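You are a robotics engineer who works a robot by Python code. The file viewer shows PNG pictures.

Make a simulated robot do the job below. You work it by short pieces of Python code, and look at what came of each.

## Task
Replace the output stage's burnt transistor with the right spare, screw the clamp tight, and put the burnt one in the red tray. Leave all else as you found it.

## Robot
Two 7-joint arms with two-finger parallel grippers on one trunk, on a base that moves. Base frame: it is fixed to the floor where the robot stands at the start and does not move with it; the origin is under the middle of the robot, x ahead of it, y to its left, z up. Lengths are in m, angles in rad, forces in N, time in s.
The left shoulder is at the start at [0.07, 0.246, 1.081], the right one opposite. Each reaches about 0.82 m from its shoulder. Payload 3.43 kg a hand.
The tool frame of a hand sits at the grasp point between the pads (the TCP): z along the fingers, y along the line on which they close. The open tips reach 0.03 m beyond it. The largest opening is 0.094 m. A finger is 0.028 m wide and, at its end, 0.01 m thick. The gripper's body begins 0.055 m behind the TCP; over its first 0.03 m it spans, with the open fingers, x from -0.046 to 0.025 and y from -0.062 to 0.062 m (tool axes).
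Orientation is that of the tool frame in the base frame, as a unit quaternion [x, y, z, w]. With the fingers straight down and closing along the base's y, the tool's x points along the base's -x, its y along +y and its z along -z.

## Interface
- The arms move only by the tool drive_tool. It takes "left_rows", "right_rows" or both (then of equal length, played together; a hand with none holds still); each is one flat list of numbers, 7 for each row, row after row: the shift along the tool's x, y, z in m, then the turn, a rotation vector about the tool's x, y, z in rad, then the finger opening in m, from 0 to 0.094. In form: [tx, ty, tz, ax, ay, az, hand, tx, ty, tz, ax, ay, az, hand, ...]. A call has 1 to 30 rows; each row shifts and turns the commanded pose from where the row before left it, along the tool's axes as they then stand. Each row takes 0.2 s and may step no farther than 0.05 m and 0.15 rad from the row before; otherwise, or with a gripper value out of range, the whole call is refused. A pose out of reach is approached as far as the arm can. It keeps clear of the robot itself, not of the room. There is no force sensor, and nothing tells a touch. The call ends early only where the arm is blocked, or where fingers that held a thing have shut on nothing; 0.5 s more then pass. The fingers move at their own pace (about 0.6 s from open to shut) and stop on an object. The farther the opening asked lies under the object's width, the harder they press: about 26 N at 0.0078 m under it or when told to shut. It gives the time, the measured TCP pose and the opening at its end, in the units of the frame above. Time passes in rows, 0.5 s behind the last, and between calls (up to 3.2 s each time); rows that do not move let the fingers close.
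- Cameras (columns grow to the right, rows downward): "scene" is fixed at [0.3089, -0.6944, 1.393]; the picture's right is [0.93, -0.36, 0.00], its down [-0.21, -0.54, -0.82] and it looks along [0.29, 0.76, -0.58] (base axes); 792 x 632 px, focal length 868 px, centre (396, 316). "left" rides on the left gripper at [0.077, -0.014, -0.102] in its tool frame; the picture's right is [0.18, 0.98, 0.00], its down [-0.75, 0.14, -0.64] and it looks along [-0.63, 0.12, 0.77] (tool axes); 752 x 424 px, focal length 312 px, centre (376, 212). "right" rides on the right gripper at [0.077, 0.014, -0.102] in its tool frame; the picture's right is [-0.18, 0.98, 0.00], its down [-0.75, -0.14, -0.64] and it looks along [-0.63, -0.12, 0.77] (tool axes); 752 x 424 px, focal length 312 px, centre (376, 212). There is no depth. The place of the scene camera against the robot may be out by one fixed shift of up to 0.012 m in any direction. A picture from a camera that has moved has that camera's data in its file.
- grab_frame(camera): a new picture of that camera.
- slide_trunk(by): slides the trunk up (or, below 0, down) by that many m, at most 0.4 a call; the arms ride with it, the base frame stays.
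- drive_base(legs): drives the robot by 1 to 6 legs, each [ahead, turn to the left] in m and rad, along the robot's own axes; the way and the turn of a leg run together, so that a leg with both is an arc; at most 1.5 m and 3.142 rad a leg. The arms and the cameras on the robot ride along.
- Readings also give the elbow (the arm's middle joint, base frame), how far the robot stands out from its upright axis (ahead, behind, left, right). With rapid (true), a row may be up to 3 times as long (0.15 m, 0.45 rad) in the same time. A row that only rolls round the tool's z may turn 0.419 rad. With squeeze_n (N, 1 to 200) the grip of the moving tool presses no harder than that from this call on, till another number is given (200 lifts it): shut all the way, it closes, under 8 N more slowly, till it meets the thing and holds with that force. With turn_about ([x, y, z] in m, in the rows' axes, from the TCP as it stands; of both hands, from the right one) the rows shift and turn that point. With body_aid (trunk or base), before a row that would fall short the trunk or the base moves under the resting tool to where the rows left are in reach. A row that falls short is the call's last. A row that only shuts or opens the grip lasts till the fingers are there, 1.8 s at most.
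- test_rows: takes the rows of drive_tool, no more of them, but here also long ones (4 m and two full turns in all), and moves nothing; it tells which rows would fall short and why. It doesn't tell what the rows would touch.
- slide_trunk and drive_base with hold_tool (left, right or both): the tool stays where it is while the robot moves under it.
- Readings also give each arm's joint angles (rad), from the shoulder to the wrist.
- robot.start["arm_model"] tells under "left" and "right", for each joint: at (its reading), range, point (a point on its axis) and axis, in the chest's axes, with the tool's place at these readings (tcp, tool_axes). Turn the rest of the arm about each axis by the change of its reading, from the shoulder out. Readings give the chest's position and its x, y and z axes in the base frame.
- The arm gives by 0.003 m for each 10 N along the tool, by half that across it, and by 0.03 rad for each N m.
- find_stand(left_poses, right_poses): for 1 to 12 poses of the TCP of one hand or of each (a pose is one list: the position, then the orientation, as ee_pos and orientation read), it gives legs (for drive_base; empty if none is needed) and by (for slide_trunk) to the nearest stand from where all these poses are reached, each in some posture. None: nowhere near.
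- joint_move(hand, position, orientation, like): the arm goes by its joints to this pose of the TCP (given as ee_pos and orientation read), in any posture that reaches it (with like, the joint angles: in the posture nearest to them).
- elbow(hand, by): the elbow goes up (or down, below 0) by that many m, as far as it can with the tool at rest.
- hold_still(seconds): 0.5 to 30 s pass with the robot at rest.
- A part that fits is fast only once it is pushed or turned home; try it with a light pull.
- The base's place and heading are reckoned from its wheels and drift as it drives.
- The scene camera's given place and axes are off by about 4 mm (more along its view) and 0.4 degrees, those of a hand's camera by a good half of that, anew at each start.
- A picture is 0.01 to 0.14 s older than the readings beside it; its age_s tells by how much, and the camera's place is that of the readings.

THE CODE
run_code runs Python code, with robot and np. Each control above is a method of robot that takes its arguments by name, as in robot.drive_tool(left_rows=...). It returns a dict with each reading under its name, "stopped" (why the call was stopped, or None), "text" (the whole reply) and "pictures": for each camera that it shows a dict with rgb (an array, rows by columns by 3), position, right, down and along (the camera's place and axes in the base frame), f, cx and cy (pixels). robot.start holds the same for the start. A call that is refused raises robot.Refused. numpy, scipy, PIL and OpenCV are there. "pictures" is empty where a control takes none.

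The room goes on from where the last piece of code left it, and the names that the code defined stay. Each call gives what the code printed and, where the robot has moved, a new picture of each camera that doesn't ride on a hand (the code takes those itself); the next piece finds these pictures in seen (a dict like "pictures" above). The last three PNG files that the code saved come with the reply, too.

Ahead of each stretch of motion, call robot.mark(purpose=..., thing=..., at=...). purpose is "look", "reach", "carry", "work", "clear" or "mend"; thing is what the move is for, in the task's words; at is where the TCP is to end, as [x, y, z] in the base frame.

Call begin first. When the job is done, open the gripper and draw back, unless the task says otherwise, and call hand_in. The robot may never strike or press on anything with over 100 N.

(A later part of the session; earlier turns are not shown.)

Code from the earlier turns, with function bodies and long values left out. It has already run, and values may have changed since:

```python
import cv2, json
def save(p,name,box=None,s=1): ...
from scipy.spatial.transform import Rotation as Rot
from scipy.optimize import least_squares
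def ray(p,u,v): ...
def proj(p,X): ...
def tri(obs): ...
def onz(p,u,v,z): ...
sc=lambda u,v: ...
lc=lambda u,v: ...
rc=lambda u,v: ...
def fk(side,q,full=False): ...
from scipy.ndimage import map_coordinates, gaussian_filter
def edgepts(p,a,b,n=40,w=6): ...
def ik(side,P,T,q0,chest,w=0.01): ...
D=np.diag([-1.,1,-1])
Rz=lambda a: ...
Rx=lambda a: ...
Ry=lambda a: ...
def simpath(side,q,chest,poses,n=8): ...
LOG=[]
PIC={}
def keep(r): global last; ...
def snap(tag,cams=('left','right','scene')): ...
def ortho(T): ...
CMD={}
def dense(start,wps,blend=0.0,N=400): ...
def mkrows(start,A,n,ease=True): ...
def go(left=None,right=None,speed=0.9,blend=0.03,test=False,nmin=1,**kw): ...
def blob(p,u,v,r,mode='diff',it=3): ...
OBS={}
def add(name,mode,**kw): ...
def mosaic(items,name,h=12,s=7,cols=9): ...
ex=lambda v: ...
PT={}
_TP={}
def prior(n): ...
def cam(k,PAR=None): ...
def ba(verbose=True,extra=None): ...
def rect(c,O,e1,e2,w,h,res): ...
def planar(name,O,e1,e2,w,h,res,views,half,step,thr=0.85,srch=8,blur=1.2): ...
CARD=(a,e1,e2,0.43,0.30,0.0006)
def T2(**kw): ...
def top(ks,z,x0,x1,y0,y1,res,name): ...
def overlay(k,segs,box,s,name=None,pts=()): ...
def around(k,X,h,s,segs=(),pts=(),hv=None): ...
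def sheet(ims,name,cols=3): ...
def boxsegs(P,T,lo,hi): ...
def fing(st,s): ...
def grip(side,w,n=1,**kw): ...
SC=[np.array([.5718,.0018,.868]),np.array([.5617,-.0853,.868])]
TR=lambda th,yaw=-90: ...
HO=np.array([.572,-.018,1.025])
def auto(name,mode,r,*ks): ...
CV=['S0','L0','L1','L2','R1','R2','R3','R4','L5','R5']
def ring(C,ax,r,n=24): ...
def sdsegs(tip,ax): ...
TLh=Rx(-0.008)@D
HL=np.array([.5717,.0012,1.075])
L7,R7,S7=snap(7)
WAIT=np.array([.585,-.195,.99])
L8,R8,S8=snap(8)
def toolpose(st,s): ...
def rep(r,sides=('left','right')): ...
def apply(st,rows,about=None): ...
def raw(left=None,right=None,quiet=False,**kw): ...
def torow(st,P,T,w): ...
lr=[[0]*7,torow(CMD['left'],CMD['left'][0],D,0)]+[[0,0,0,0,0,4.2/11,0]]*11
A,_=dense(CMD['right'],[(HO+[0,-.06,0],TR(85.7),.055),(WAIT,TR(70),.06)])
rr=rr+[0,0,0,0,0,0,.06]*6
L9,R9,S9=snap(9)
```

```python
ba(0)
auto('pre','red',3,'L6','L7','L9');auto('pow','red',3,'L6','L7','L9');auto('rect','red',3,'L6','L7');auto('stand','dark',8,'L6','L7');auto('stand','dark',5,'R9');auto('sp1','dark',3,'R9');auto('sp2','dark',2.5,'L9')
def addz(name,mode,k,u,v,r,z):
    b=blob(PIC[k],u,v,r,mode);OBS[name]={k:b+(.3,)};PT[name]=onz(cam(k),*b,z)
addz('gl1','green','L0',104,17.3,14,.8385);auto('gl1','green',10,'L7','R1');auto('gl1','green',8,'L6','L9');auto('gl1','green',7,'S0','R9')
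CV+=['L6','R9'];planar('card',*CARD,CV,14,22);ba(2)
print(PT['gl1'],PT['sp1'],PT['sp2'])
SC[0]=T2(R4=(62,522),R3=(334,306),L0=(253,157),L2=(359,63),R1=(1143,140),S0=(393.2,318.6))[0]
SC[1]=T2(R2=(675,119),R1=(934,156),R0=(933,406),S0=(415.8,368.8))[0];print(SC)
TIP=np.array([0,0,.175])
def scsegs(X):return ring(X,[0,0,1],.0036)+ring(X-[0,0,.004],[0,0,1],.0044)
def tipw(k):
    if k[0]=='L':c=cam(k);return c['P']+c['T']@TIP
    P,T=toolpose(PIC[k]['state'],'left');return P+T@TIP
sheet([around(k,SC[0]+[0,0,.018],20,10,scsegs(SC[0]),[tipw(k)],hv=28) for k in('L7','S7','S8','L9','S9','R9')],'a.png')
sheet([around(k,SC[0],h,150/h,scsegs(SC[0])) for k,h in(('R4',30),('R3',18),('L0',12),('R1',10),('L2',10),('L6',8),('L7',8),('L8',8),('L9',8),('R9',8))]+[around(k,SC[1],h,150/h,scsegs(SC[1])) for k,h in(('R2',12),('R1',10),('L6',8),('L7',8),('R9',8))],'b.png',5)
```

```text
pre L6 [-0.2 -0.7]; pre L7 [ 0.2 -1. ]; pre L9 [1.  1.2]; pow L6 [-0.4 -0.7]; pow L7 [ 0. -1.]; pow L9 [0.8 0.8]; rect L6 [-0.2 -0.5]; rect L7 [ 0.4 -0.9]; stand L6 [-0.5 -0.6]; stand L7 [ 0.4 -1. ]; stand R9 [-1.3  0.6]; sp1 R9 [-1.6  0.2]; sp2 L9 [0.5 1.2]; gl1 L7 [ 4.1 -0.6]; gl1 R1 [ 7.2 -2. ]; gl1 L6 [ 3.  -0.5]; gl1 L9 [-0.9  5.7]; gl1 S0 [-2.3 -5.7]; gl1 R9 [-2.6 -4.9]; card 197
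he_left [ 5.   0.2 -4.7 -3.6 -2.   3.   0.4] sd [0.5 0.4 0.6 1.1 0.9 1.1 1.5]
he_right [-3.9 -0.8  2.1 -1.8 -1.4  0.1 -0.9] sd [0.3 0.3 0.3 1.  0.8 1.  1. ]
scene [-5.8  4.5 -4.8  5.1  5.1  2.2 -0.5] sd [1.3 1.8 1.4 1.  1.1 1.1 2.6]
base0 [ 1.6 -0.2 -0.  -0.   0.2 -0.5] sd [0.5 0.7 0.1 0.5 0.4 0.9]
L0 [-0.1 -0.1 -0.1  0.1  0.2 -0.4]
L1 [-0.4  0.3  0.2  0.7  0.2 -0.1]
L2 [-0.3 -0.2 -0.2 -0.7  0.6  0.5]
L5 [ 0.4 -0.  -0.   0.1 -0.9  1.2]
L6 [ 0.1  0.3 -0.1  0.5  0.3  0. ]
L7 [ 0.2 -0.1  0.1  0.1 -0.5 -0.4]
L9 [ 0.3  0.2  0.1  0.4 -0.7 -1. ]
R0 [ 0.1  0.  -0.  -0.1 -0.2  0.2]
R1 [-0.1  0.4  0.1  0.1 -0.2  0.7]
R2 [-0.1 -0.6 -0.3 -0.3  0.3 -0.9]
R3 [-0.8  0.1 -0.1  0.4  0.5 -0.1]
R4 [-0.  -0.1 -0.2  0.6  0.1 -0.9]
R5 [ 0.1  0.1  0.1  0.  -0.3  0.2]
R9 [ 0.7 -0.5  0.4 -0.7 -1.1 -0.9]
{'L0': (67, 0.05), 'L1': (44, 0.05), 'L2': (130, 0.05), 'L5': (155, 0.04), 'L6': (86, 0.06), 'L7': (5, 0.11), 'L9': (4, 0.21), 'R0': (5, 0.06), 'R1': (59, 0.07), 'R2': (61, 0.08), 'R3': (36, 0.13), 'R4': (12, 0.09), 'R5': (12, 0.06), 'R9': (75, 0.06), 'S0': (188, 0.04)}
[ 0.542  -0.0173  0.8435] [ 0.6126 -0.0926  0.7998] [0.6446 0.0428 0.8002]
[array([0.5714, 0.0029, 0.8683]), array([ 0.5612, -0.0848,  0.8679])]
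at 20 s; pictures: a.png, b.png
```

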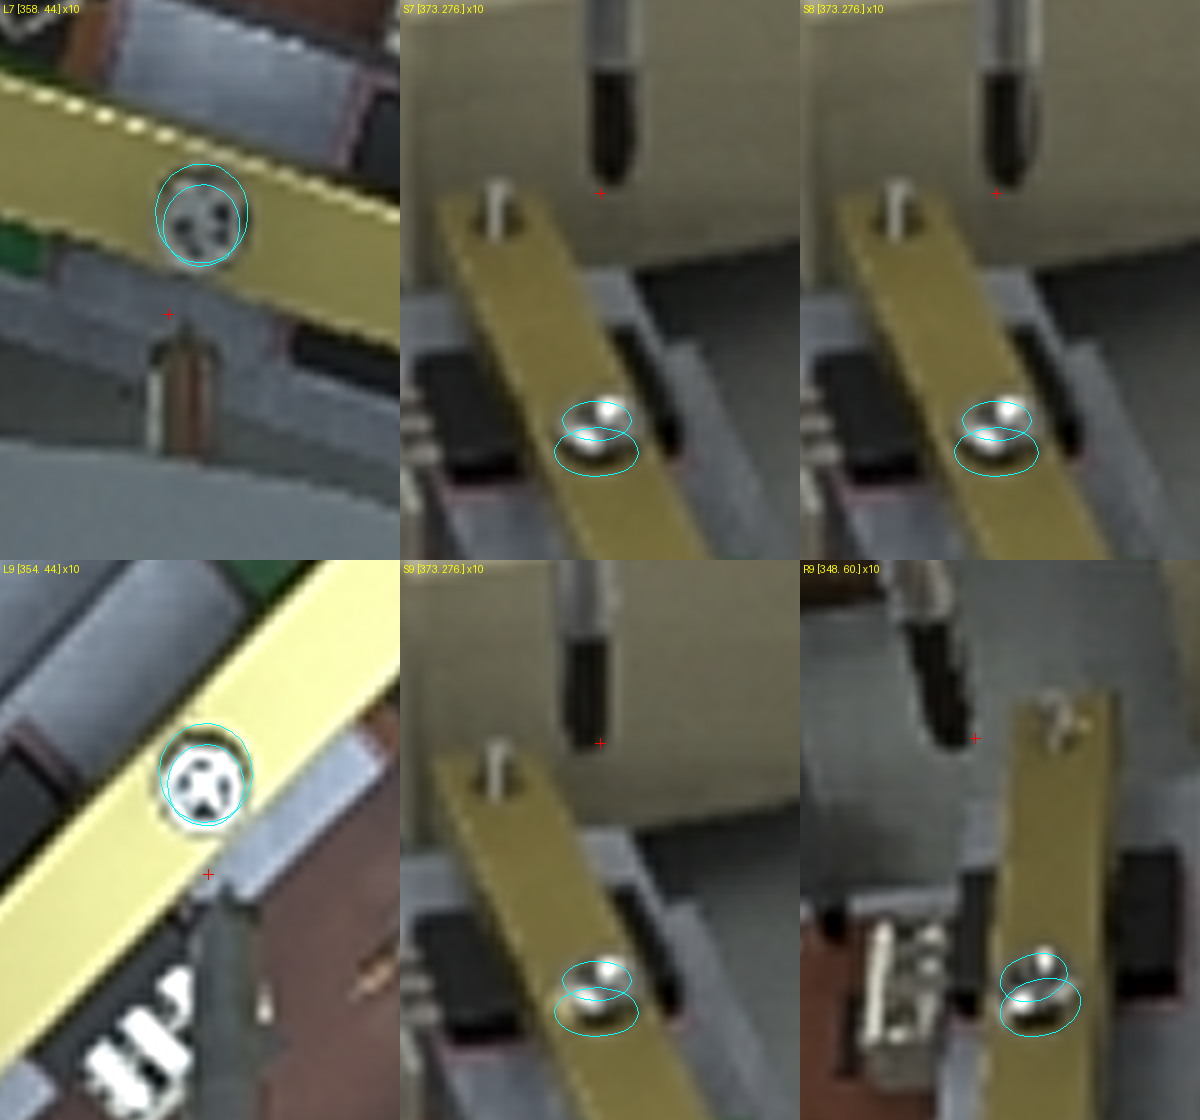

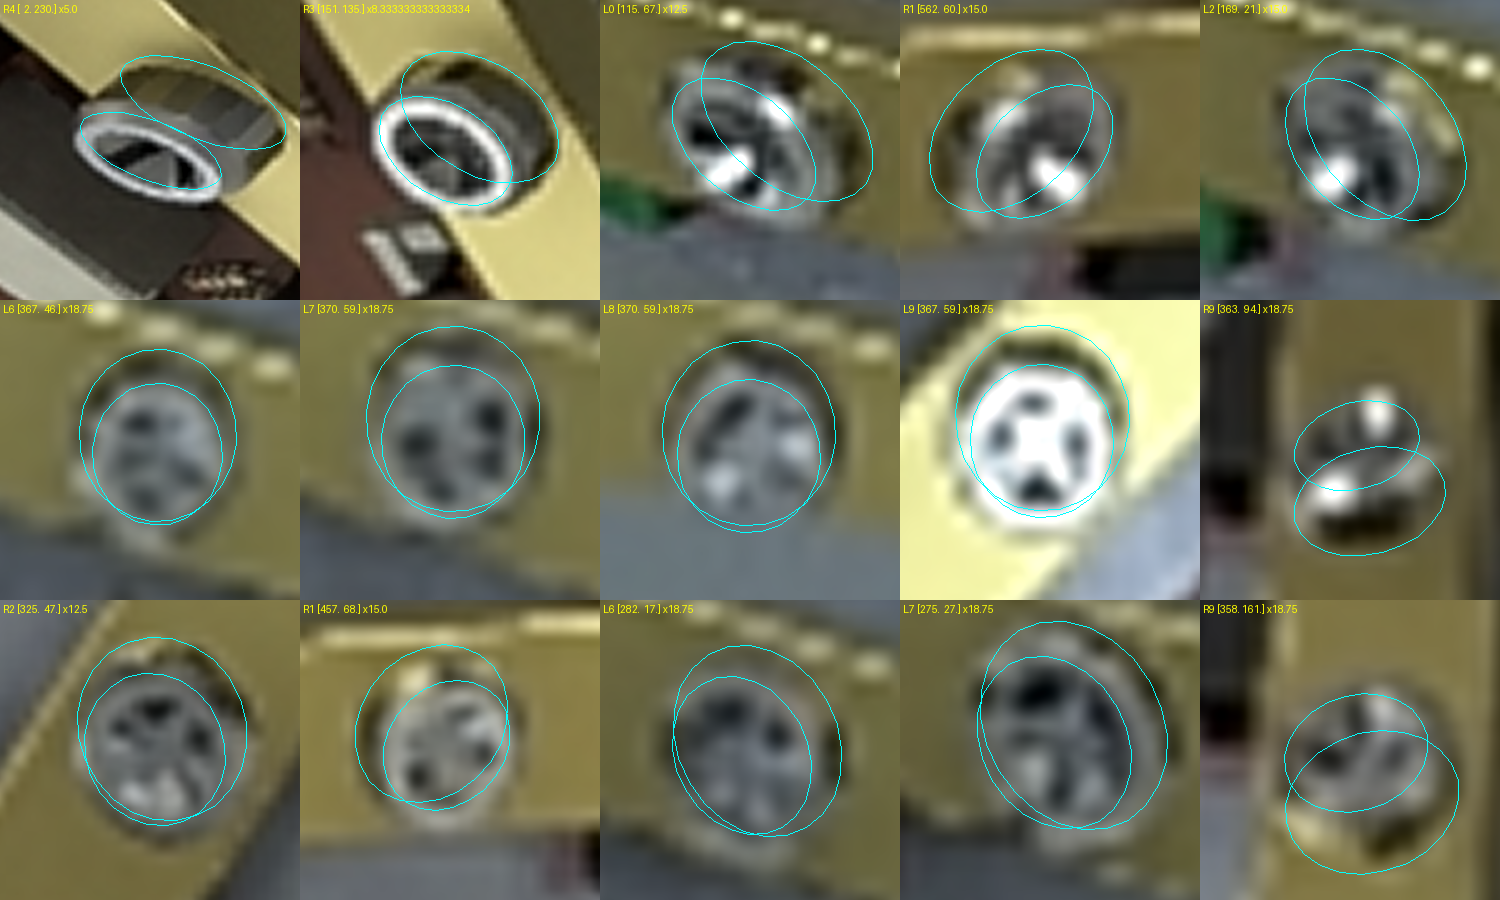

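```python
def lpose(k):
    if k[0]=='L':c=cam(k);return c['P'],c['T']
    k2='L'+k[1:]
    if k2 in PIC:return lpose(k2)
    return toolpose(PIC[k]['state'],'left')
def solvetip(ob,x0):
    f=lambda x:np.concatenate([proj(cam(k),lpose(k)[0]+lpose(k)[1]@x)-uv for k,uv in ob.items()])
    s=least_squares(f,x0,x_scale=1e-3);print(s.x,s.fun.round(1));return s.x
TIP=solvetip(dict(L7=(376.4,76.5),L9=(376.6,76.3),S7=(394.3,294.7),S8=(393.9,294.8),S9=(391.6,295.2),R9=(363.7,79.0)),TIP)
print(robot.test_rows(left_rows=[0,0,.035,0,0,0,0]+[0,0,0,0,0,.2,0]*12)['text'])
print(robot.test_rows(left_rows=[0,0,.035,0,0,0,0]+[0,0,0,0,0,-.3,0]*24)['text'])
P,T=lpose('S9');t9=P+T@TIP
a9=(P-t9)/np.linalg.norm(P-t9)
sheet([overlay('S9',sdsegs(t9,a9),np.array([350,90,440,200]),7),overlay('S9',sdsegs(t9,a9),np.array([350,195,440,305]),7)],'a.png')
overlay('L9',sdsegs(t9,a9),np.array([320,60,440,270]),5,'b.png')
```

```text
[-0.0012  0.0017  0.176 ] [ 0.1  0.4 -0.1  0.6 -0.5  0.3 -0.7  0.4 -0.2  0.   0.4 -0.3]
left hand would fall short: row 9, 10, 11, 12, 13 (row 9: joint 6, 7 at its end (1 is at the shoulder); short by 0.001 m and 0.07 rad; another posture of the arm reaches the last pose; with body_aid the robot looks for a place from which the rows are in reach)
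left hand would fall short: row 23, 24, 25 (row 23: the arm would meet the robot's body; short by 0.0 m and 0.209 rad; another posture of the arm reaches the last pose; with body_aid the robot looks for a place from which the rows are in reach)
at 20 s; pictures: scene, a.png, b.png
```

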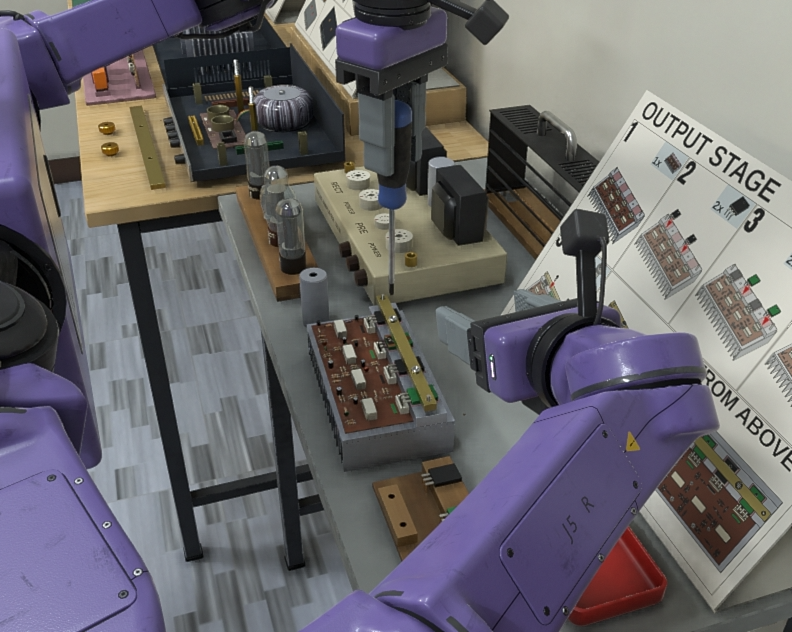

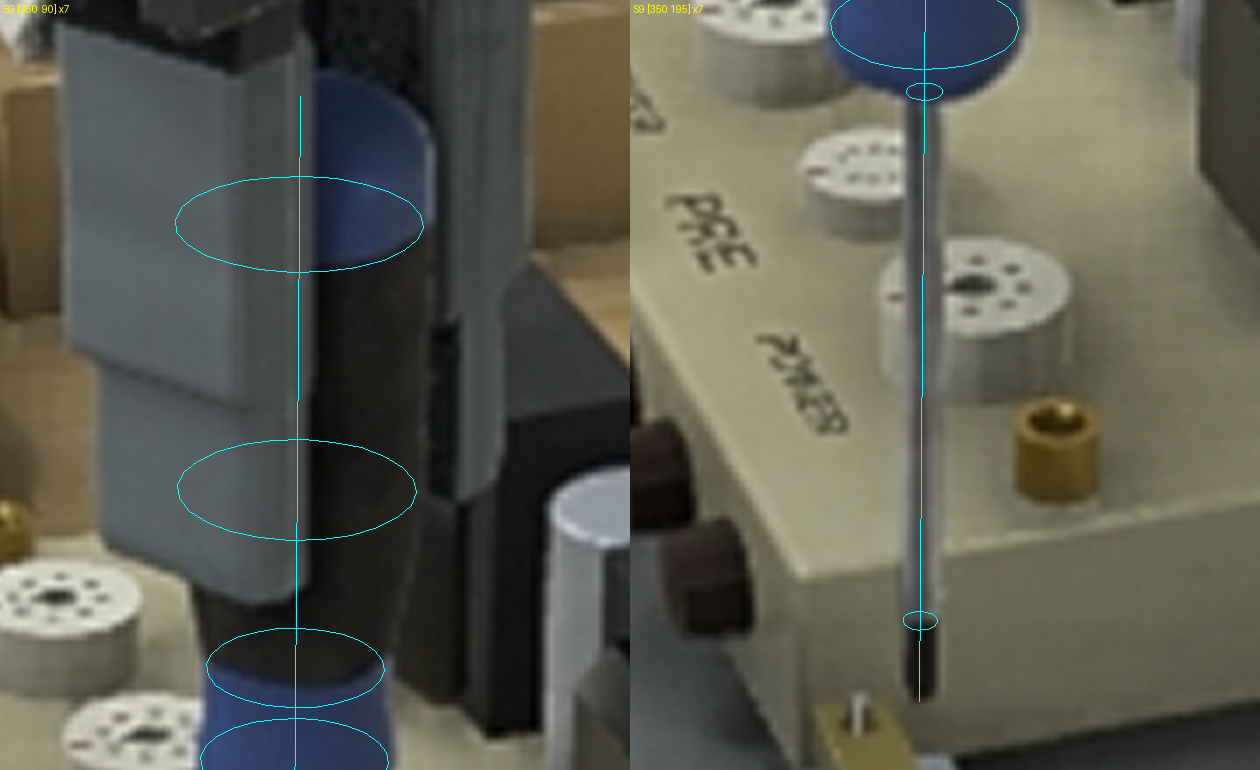

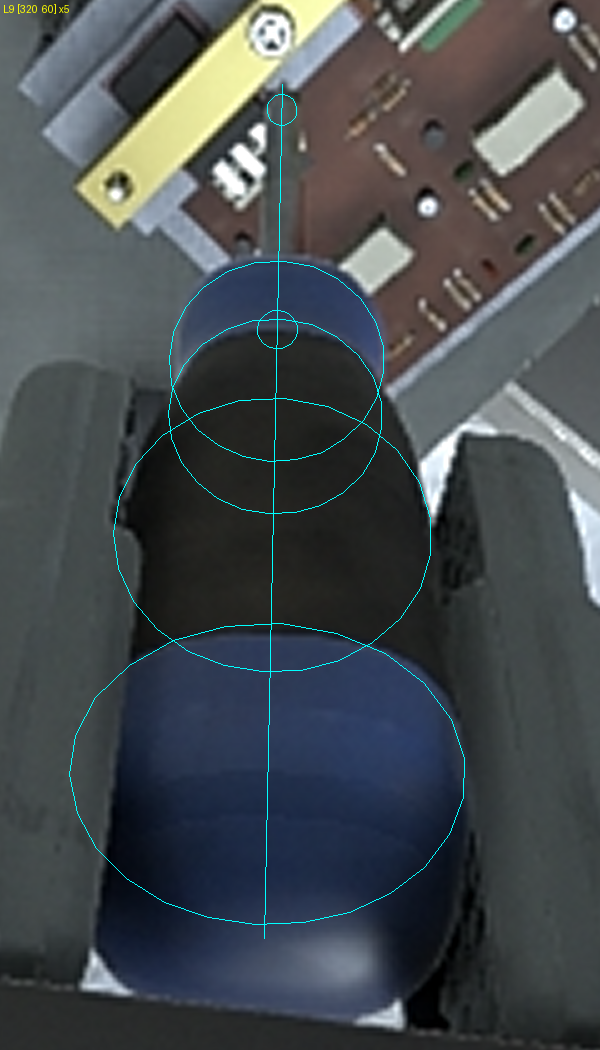

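```python
YAW=-4.2
def tipcmd():return CMD['left'][0]+CMD['left'][1]@TIP
def tipfk(st=None):
    P,T=toolpose(st or last,'left');return P+T@TIP
def tipmove(segs,test=False):
    "segs: (tip target, yaw target, rows)"
    global YAW
    p=tipcmd();T=CMD['left'][1].copy();y=YAW;rows=[]
    for P,Y,n in segs:
        dp=(np.array(P)-p)/n;dy=(Y-y)/n
        if np.linalg.norm(dp)<1e-7:dp=dp*0
        for i in range(n):
            rows.append(list(T.T@dp)+[0,0,-dy,0]);T=T@Rz(-dy)
        p,y=np.array(P),Y
    if test:
        print(robot.test_rows(left_rows=[float(v) for v in np.ravel(rows)],turn_about=TIP.tolist())['text']);return
    for i in range(0,len(rows),30):
        r=raw(rows[i:i+30],turn_about=TIP.tolist(),quiet=True)
        if r['stopped']:break
    YAW=y;rep(r,['left']);print('  yaw %.2f tipcmd'%YAW,tipcmd(),'tipfk',tipfk());return r
OFF=np.array([-.0007,.0003,-.0012])
robot.mark(purpose='work',thing='clamp screw (left), loosen',at=(SC[0]+[0,0,.174]).tolist())
tipmove([(SC[0]-OFF+[0,0,.003],-5.0,6)])
snap(10)
def look(t,X,name='a.png',extra=()):
    sheet([around(k,X+[0,0,.004],14,16,list(extra),[tipw(k),X],hv=18) for k in('L%s'%t,'S%s'%t,'R%s'%t)],name)
look(10,SC[0])
```

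```text
t 22.0 stopped None chest [0.1414, -0.0005, 1.0807] [ 0.1  0.2 -0.5]
  left cmd [0.5734 0.0009 1.0485] ee-cmd [-1.  -1.2 -1.3] fk-cmd [-2.1 -0.  -0.4] rot [-0.4 -1.5  1.1] w 0.0306 q [1.656, 0.298, 1.923, 1.677, -0.45, -2.512, -2.588]
  yaw -5.00 tipcmd [0.5721 0.0026 0.8725] tipfk [0.5703 0.0025 0.8721]
at 22 s; pictures: scene, a.png
```

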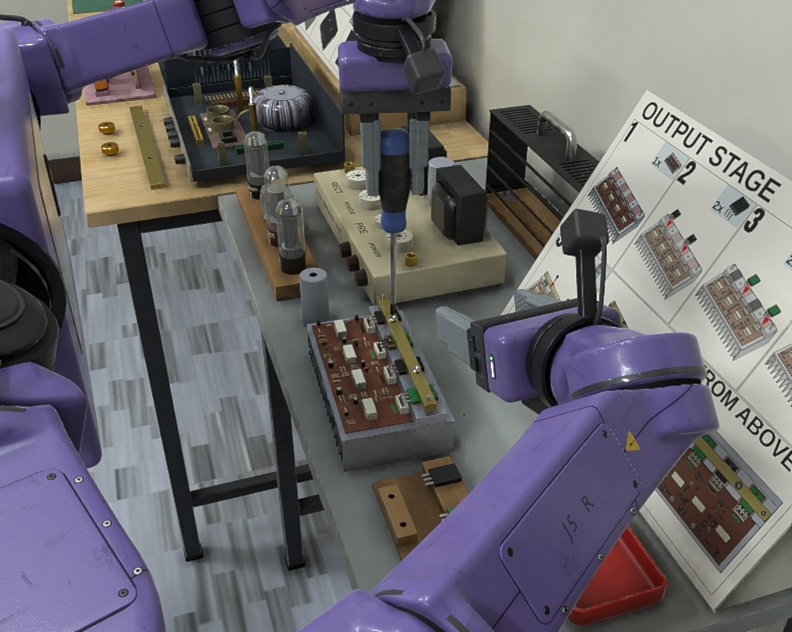

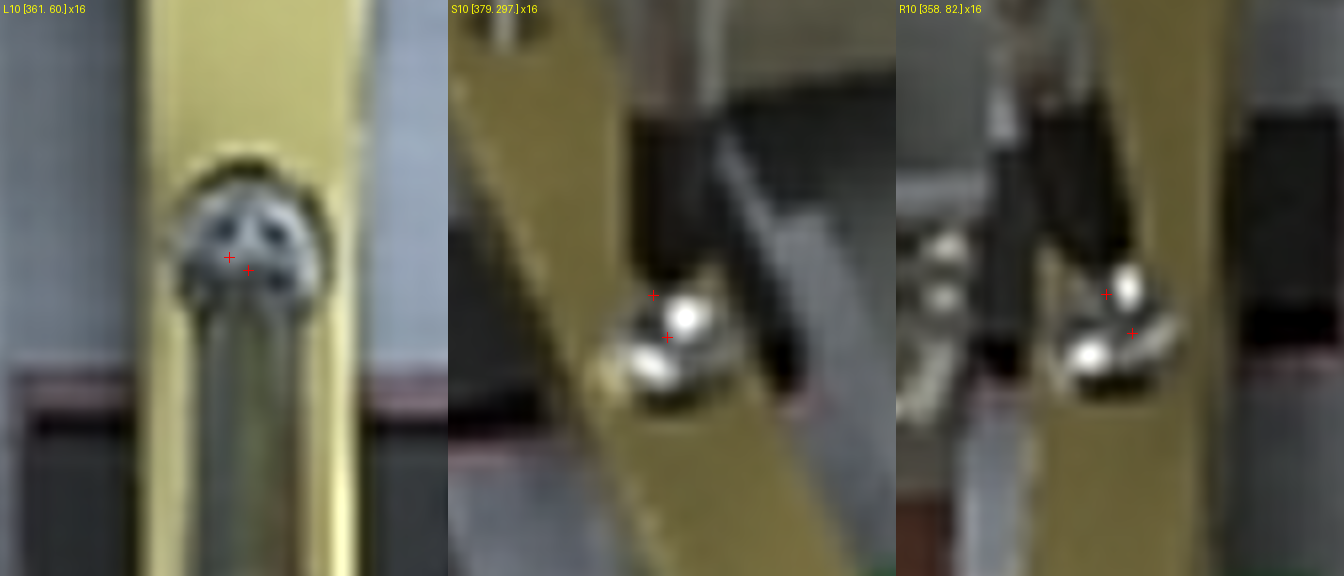

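```python
A0=np.array([.5721,.0026,0])
tipmove([(A0+[0,0,.8645],-5.0,2),(A0+[0,0,.8645],-5.0+2.1,10)])
snap(11);look(11,SC[0])
```

```text
t 25.0 stopped None chest [0.1409, -0.0006, 1.0805] [ 0.2 -0.3 -0.5]
  left cmd [0.5729 0.0045 1.0405] ee-cmd [-1.5  0.2  1.8] fk-cmd [-1.3  0.6  2.8] rot [-4.6 -4.6 -5.1] w 0.0306 q [2.072, 0.367, 1.463, 1.696, -0.475, -1.932, -0.97]
  yaw -2.90 tipcmd [0.5721 0.0026 0.8645] tipfk [0.5716 0.0024 0.8673]
at 25 s; pictures: scene, a.png
```

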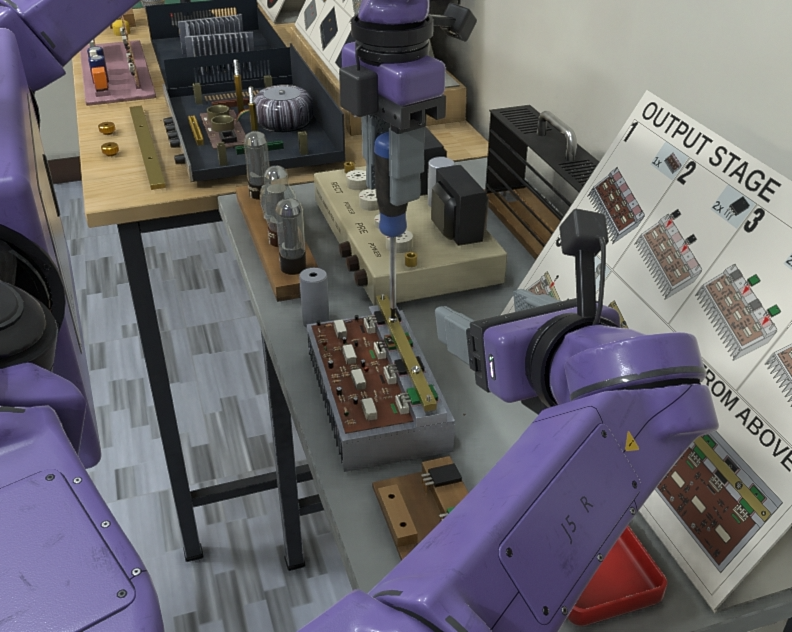

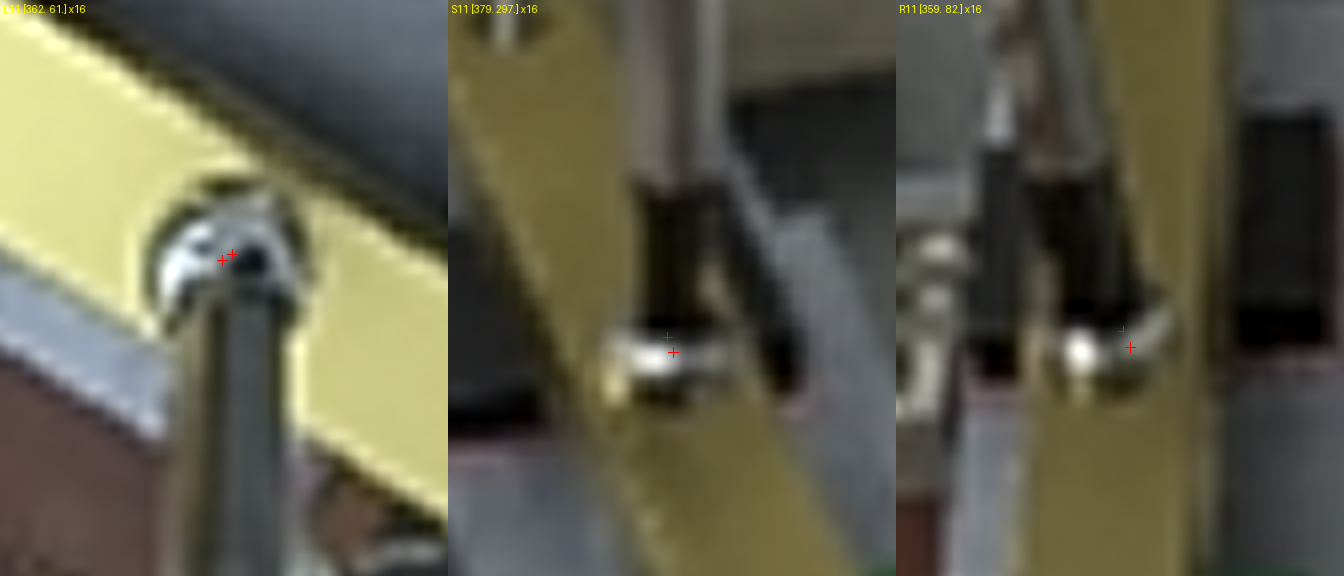

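```python
tipmove([(A0+[0,0,.8645],-5.0+2*np.pi,14)])
snap(12);look(12,SC[0])
```

```text
t 28.3 stopped None chest [0.1412, -0.0019, 1.0813] [ 0.4 -0.6 -0.5]
  left cmd [0.5734 0.001  1.0405] ee-cmd [-0.5 -0.9  3. ] fk-cmd [-1.2 -0.7  3. ] rot [-1.7  0.8 -2. ] w 0.0306 q [2.817, -0.099, 0.635, 1.682, 0.258, -1.349, 2.346]
  yaw 1.28 tipcmd [0.5721 0.0026 0.8645] tipfk [0.5708 0.0016 0.8675]
at 28 s; pictures: scene, a.png
```

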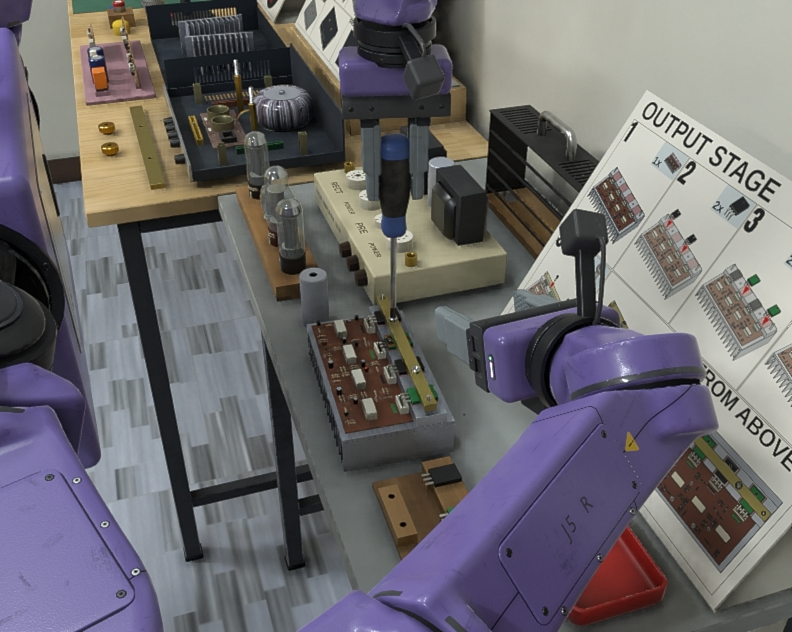

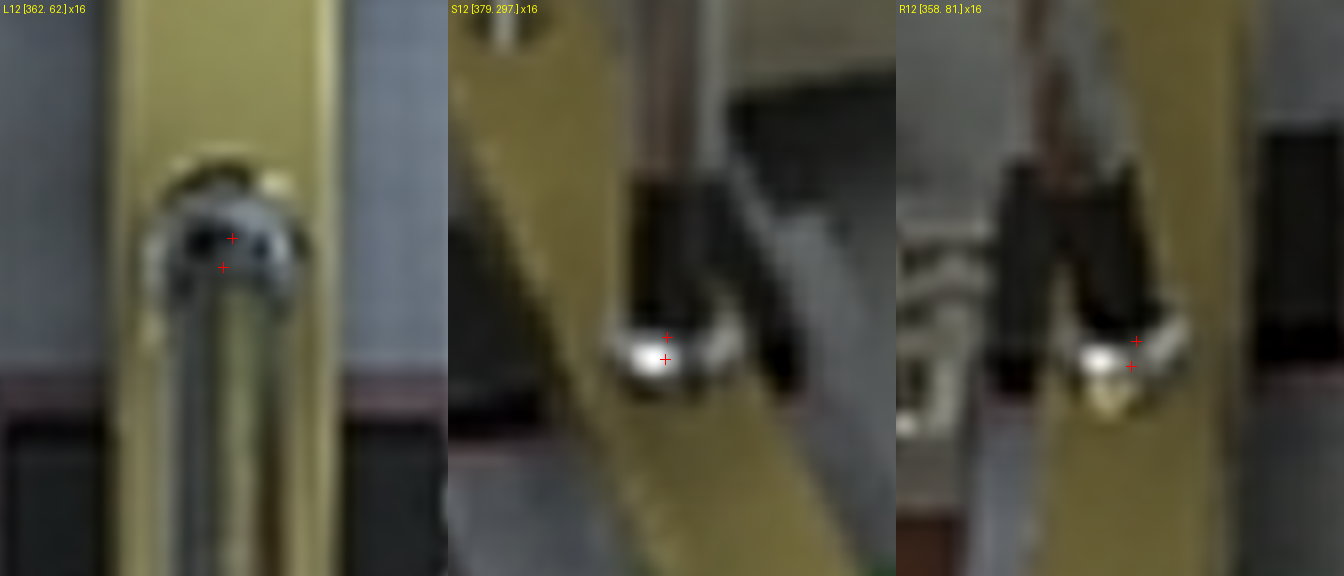

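```python
def shift(k0,k1,box,srch=8):
    a=gaussian_filter(PIC[k0]['rgb'].astype(np.float32),(.8,.8,0));b=gaussian_filter(PIC[k1]['rgb'].astype(np.float32),(.8,.8,0))
    x0,y0,x1,y1=[int(v) for v in box]
    M=cv2.matchTemplate(b[y0-srch:y1+srch,x0-srch:x1+srch],a[y0:y1,x0:x1],cv2.TM_CCOEFF_NORMED);j,i=np.unravel_index(M[1:-1,1:-1].argmax(),M[1:-1,1:-1].shape);i+=1;j+=1
    q=lambda l,c,r:(l-r)/(2*(l-2*c+r))
    return np.array([i-srch+q(*M[j,i-1:i+2]),j-srch+q(*M[j-1:j+2,i]),M[j,i]])
def collar(k,X):
    "height of the tip from the blue collar's centroid in the scene picture"
    c=cam(k);u,v=proj(c,X+[0,0,.112]);im=c['rgb'].astype(float);x0,y0=int(u)-22,int(v)-30;w=im[y0:y0+58,x0:x0+44]
    b=np.clip(((w[...,2]-w[...,0])-12)/25,0,1);yy,xx=np.mgrid[0:58,0:44];uu=(b*xx).sum()/b.sum()+x0+.5;vv=(b*yy).sum()/b.sum()+y0+.5
    o,d=ray(c,uu,vv);t=((X-o)[:2]@d[:2])/(d[:2]@d[:2]);return (o+t*d),b.sum()
for k in('S10','S11','S12'):print(k,collar(k,SC[0]))
Y0=-5.0;Y1=Y0+2*np.pi;NS=12
def stroke(A,zup,zdn,X,ya=Y0,yb=Y1,n=17,dz=.0007):
    global NS
    tipmove([(A+[0,0,zup],YAW,2),(A+[0,0,zup],ya,int(np.ceil(abs(ya-YAW)/.41)))])
    NS+=1;snap(NS);t1=NS;print('   up',collar('S%d'%NS,X))
    if last['stopped']:return
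    tipmove([(A+[0,0,zdn],ya,2),(A+[0,0,zdn+dz],yb,n)])
    NS+=1;snap(NS);print('   down',collar('S%d'%NS,X))
    sheet([around(c+str(t),X+[0,0,.004],14,16,hv=18) for t in(t1,NS) for c in'LSR'],'a.png')
stroke(A0,.8735,.8655,SC[0])
```

```text
S10 (array([0.5716, 0.0028, 0.9822]), np.float64(422.4))
S11 (array([0.5707, 0.0031, 0.9785]), np.float64(445.55999999999995))
S12 (array([0.5719, 0.0027, 0.9772]), np.float64(400.28))
t 32.5 stopped None chest [0.1441, -0.0004, 1.0815] [ 0.2  0.3 -0.5]
  left cmd [0.5734 0.001  1.0495] ee-cmd [-1.4 -1.1 -0.6] fk-cmd [ 0.1 -0.1  0.1] rot [-0.8 -0.6 -5.3] w 0.0306 q [1.621, 0.284, 1.963, 1.677, -0.422, -2.585, -2.531]
  yaw -5.00 tipcmd [0.5721 0.0026 0.8735] tipfk [0.5723 0.0024 0.8736]
   up (array([0.5718, 0.0027, 0.9828]), np.float64(422.36))
t 37.2 stopped None chest [0.142, -0.0023, 1.0809] [ 0.1 -0.6 -0.6]
  left cmd [0.5734 0.001  1.0422] ee-cmd [-0.4 -0.9  1.1] fk-cmd [-0.9 -1.9  2. ] rot [-1.5  2.3  5.9] w 0.0303 q [2.806, -0.084, 0.651, 1.679, 0.237, -1.358, 2.377]
  yaw 1.28 tipcmd [0.5721 0.0026 0.8662] tipfk [0.5708 0.0005 0.8682]
   down (array([0.5719, 0.0027, 0.978 ]), np.float64(403.04))
at 37 s; pictures: scene, a.png
```

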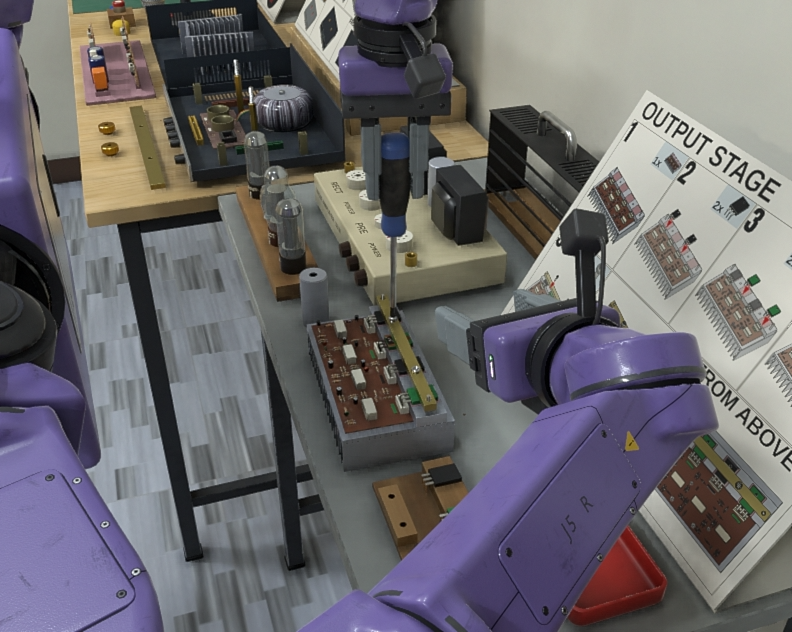

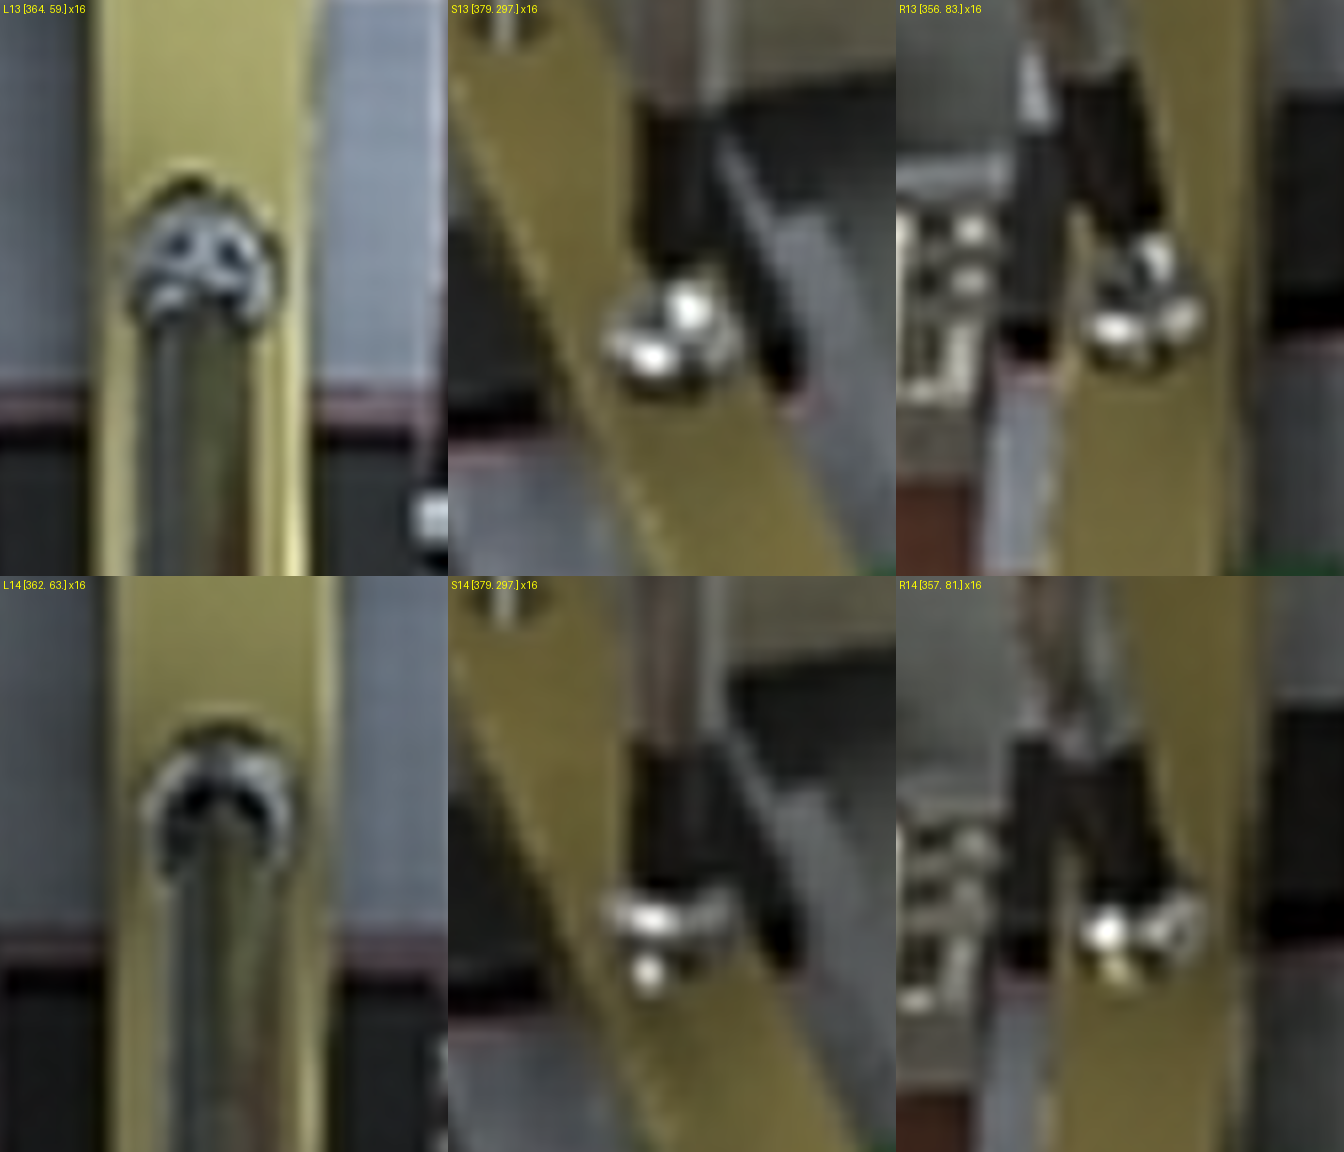

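```python
def tipmove(segs,test=False,quiet=False):
    global YAW
    p=tipcmd();T=CMD['left'][1].copy();y=YAW;rows=[]
    for P,Y,n in segs:
        w=np.ones(n)
        if n>=8:w[[0,-1]]=.35;w[[1,-2]]=.7
        elif n>=4:w[[0,-1]]=.55
        w/=w.sum()
        for i in range(n):
            dp=(np.array(P)-p)*w[i];dy=(Y-y)*w[i]
            if np.linalg.norm(dp)<1e-7:dp=dp*0
            rows.append(list(T.T@dp)+[0,0,-dy,0]);T=T@Rz(-dy)
        p,y=np.array(P),Y
    if test:
        print(robot.test_rows(left_rows=[float(v) for v in np.ravel(rows)],turn_about=TIP.tolist())['text']);return
    for i in range(0,len(rows),30):
        r=raw(rows[i:i+30],turn_about=TIP.tolist(),quiet=True)
        if r['stopped']:break
    YAW=y;P,T=toolpose(r,'left')
    print('t',r['time'],'yaw %.2f tipcmd'%YAW,tipcmd(),'fk',tipfk(),'rot',(Rot.from_matrix(T@CMD['left'][1].T).as_rotvec()*1e3).round(1),'w',r['left_width'],'chest',r['chest position']);return r
stroke(A0,.8745,.8660,SC[0],n=18)
stroke(A0,.8753,.8668,SC[0],n=18)
```

```text
Traceback (most recent call last):
  File "code28", line 22, in <module>
    stroke(A0,.8745,.8660,SC[0],n=18)
    ~~~~~~^^^^^^^^^^^^^^^^^^^^^^^^^^^
  File "code27", line 17, in stroke
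    tipmove([(A+[0,0,zup],YAW,2),(A+[0,0,zup],ya,int(np.ceil(abs(ya-YAW)/.41)))])
    ~~~~~~~^^^^^^^^^^^^^^^^^^^^^^^^^^^^^^^^^^^^^^^^^^^^^^^^^^^^^^^^^^^^^^^^^^^^^^
  File "code28", line 18, in tipmove
    r=raw(rows[i:i+30],turn_about=TIP.tolist(),quiet=True)
  File "code21", line 18, in raw
    r=keep(robot.drive_tool(**a,**kw))
           ~~~~~~~~~~~~~~~~^^^^^^^^^^
Refused: row 5 steps farther than a row can; nothing moved
at 37 s; pictures: scene
```

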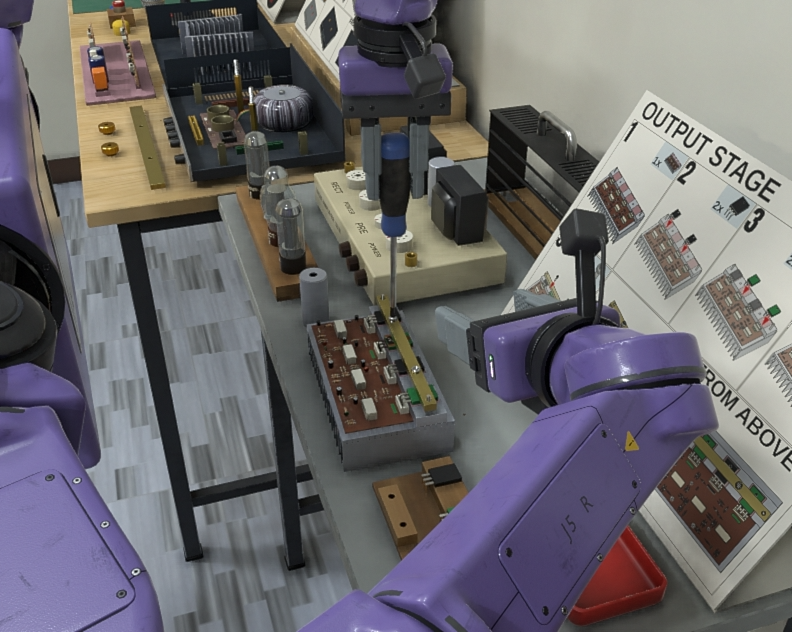

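```python
def stroke(A,zup,zdn,X,ya=Y0,yb=Y1,n=19,dz=.0007):
    global NS
    tipmove([(A+[0,0,zup],YAW,2),(A+[0,0,zup],ya,int(np.ceil(abs(ya-YAW)/.41+1.9)))])
    NS+=1;snap(NS);t1=NS;print('   up',collar('S%d'%NS,X))
    assert not last['stopped']
    tipmove([(A+[0,0,zdn],ya,2),(A+[0,0,zdn+dz],yb,n)])
    NS+=1;snap(NS);print('   down',collar('S%d'%NS,X))
    sheet([around(c+str(t),X+[0,0,.004],14,16,hv=18) for t in(t1,NS) for c in'LSR'],'a.png')
    assert not last['stopped']
stroke(A0,.8745,.8660,SC[0])
stroke(A0,.8753,.8668,SC[0])
```

```text
t 41.8 yaw -5.00 tipcmd [0.5721 0.0026 0.8745] fk [0.5715 0.0018 0.872 ] rot [-1.  -5.4 -1. ] w 0.0303 chest [0.1421, -0.0016, 1.0788]
   up (array([0.5717, 0.0028, 0.9835]), np.float64(425.28000000000003))
t 46.5 yaw 1.28 tipcmd [0.5721 0.0026 0.8667] fk [0.5705 0.0013 0.8682] rot [-3.7 -0.5 -3. ] w 0.0303 chest [0.141, -0.0017, 1.0804]
   down (array([0.5718, 0.0027, 0.9787]), np.float64(408.28000000000003))
t 51.0 yaw -5.00 tipcmd [0.5721 0.0026 0.8753] fk [0.5711 0.0045 0.8736] rot [ 0.8 -3.9 -1.5] w 0.0303 chest [0.1427, 0.0007, 1.081]
   up (array([0.5711, 0.003 , 0.984 ]), np.float64(423.84000000000003))
t 55.8 yaw 1.28 tipcmd [0.5721 0.0026 0.8675] fk [0.5703 0.0003 0.8698] rot [ 2.8  2.7 -4.6] w 0.0302 chest [0.1413, -0.0024, 1.0814]
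   down (array([0.5721, 0.0026, 0.9789]), np.float64(409.96))
at 56 s; pictures: scene, a.png
```

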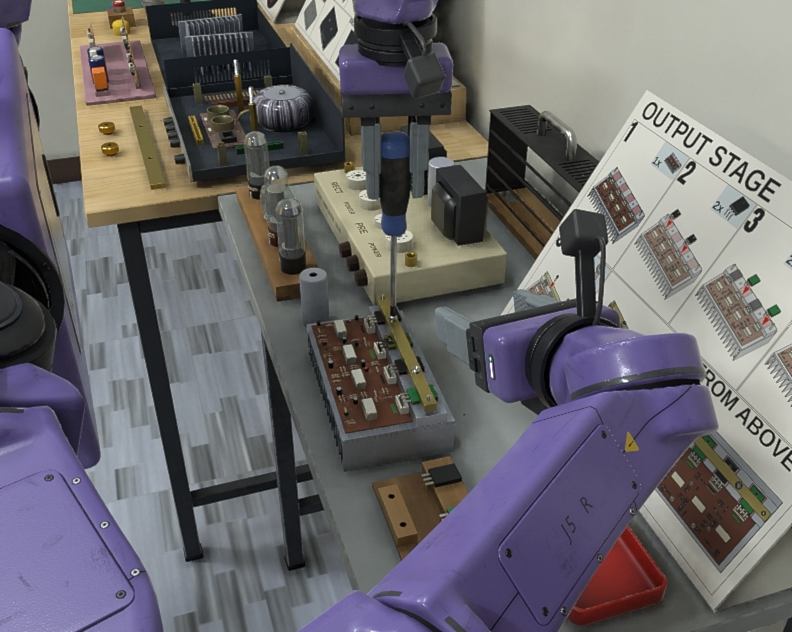

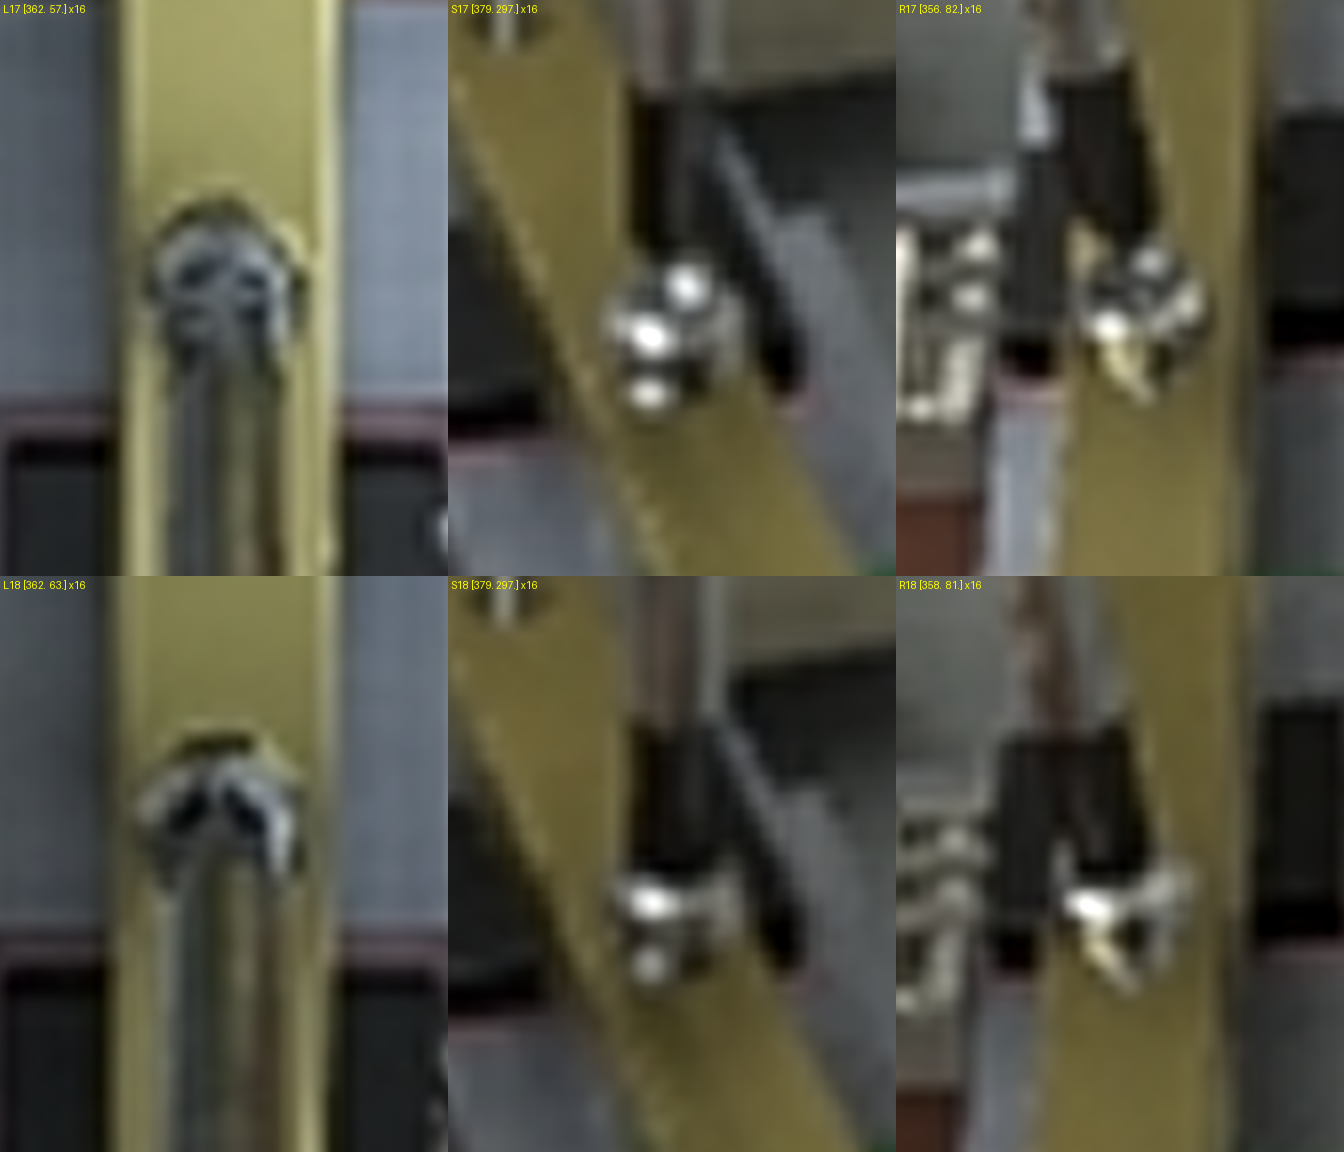

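```python
def headz(k,X,dz):
    c=cam(k);u,v=proj(c,X+[0,0,dz])+[-1.1,1.6];g=c['rgb'].astype(float).mean(2);yy,xx=np.mgrid[0:g.shape[0],0:g.shape[1]]
    for _ in range(4):
        m=np.hypot(xx+.5-u,yy+.5-v)<2.1;w=np.clip(g[m]-110,0,None);u=((xx[m]+.5)*w).sum()/w.sum();v=((yy[m]+.5)*w).sum()/w.sum()
    v0=proj(c,X)[1];s=proj(c,X+[0,0,.001])[1]-v0
    return round(float(u),2),round(float((v-1.6-v0)/s),2)
stroke(A0,.8762,.8675,SC[0])
for t,dz in zip(range(9,21),[0,0,0,.6,.6,1.3,1.3,2,2,2.7,2.7,3.2]):print(t,headz('S%d'%t,SC[0],dz*1e-3))
```

```text
t 60.3 yaw -5.00 tipcmd [0.5721 0.0026 0.8762] fk [0.5712 0.0021 0.8733] rot [ 0.5 -3.2 -4.6] w 0.0302 chest [0.1424, -0.0012, 1.0803]
   up (array([0.5717, 0.0028, 0.9842]), np.float64(424.12))
t 65.0 yaw 1.28 tipcmd [0.5721 0.0026 0.8682] fk [0.5709 0.0003 0.8687] rot [-0.9  3.4 -2.4] w 0.0302 chest [0.142, -0.0021, 1.0803]
   down (array([0.5721, 0.0026, 0.9791]), np.float64(412.31999999999994))
9 (391.2, -0.18)
10 (391.21, -0.23)
11 (390.95, 0.27)
12 (391.74, 0.54)
13 (391.66, 0.74)
14 (391.69, 1.57)
15 (391.41, 1.65)
16 (391.62, 2.14)
17 (391.63, 2.18)
18 (391.84, 2.95)
19 (391.71, 3.13)
20 (391.7, 2.85)
at 65 s; pictures: scene, a.png
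```

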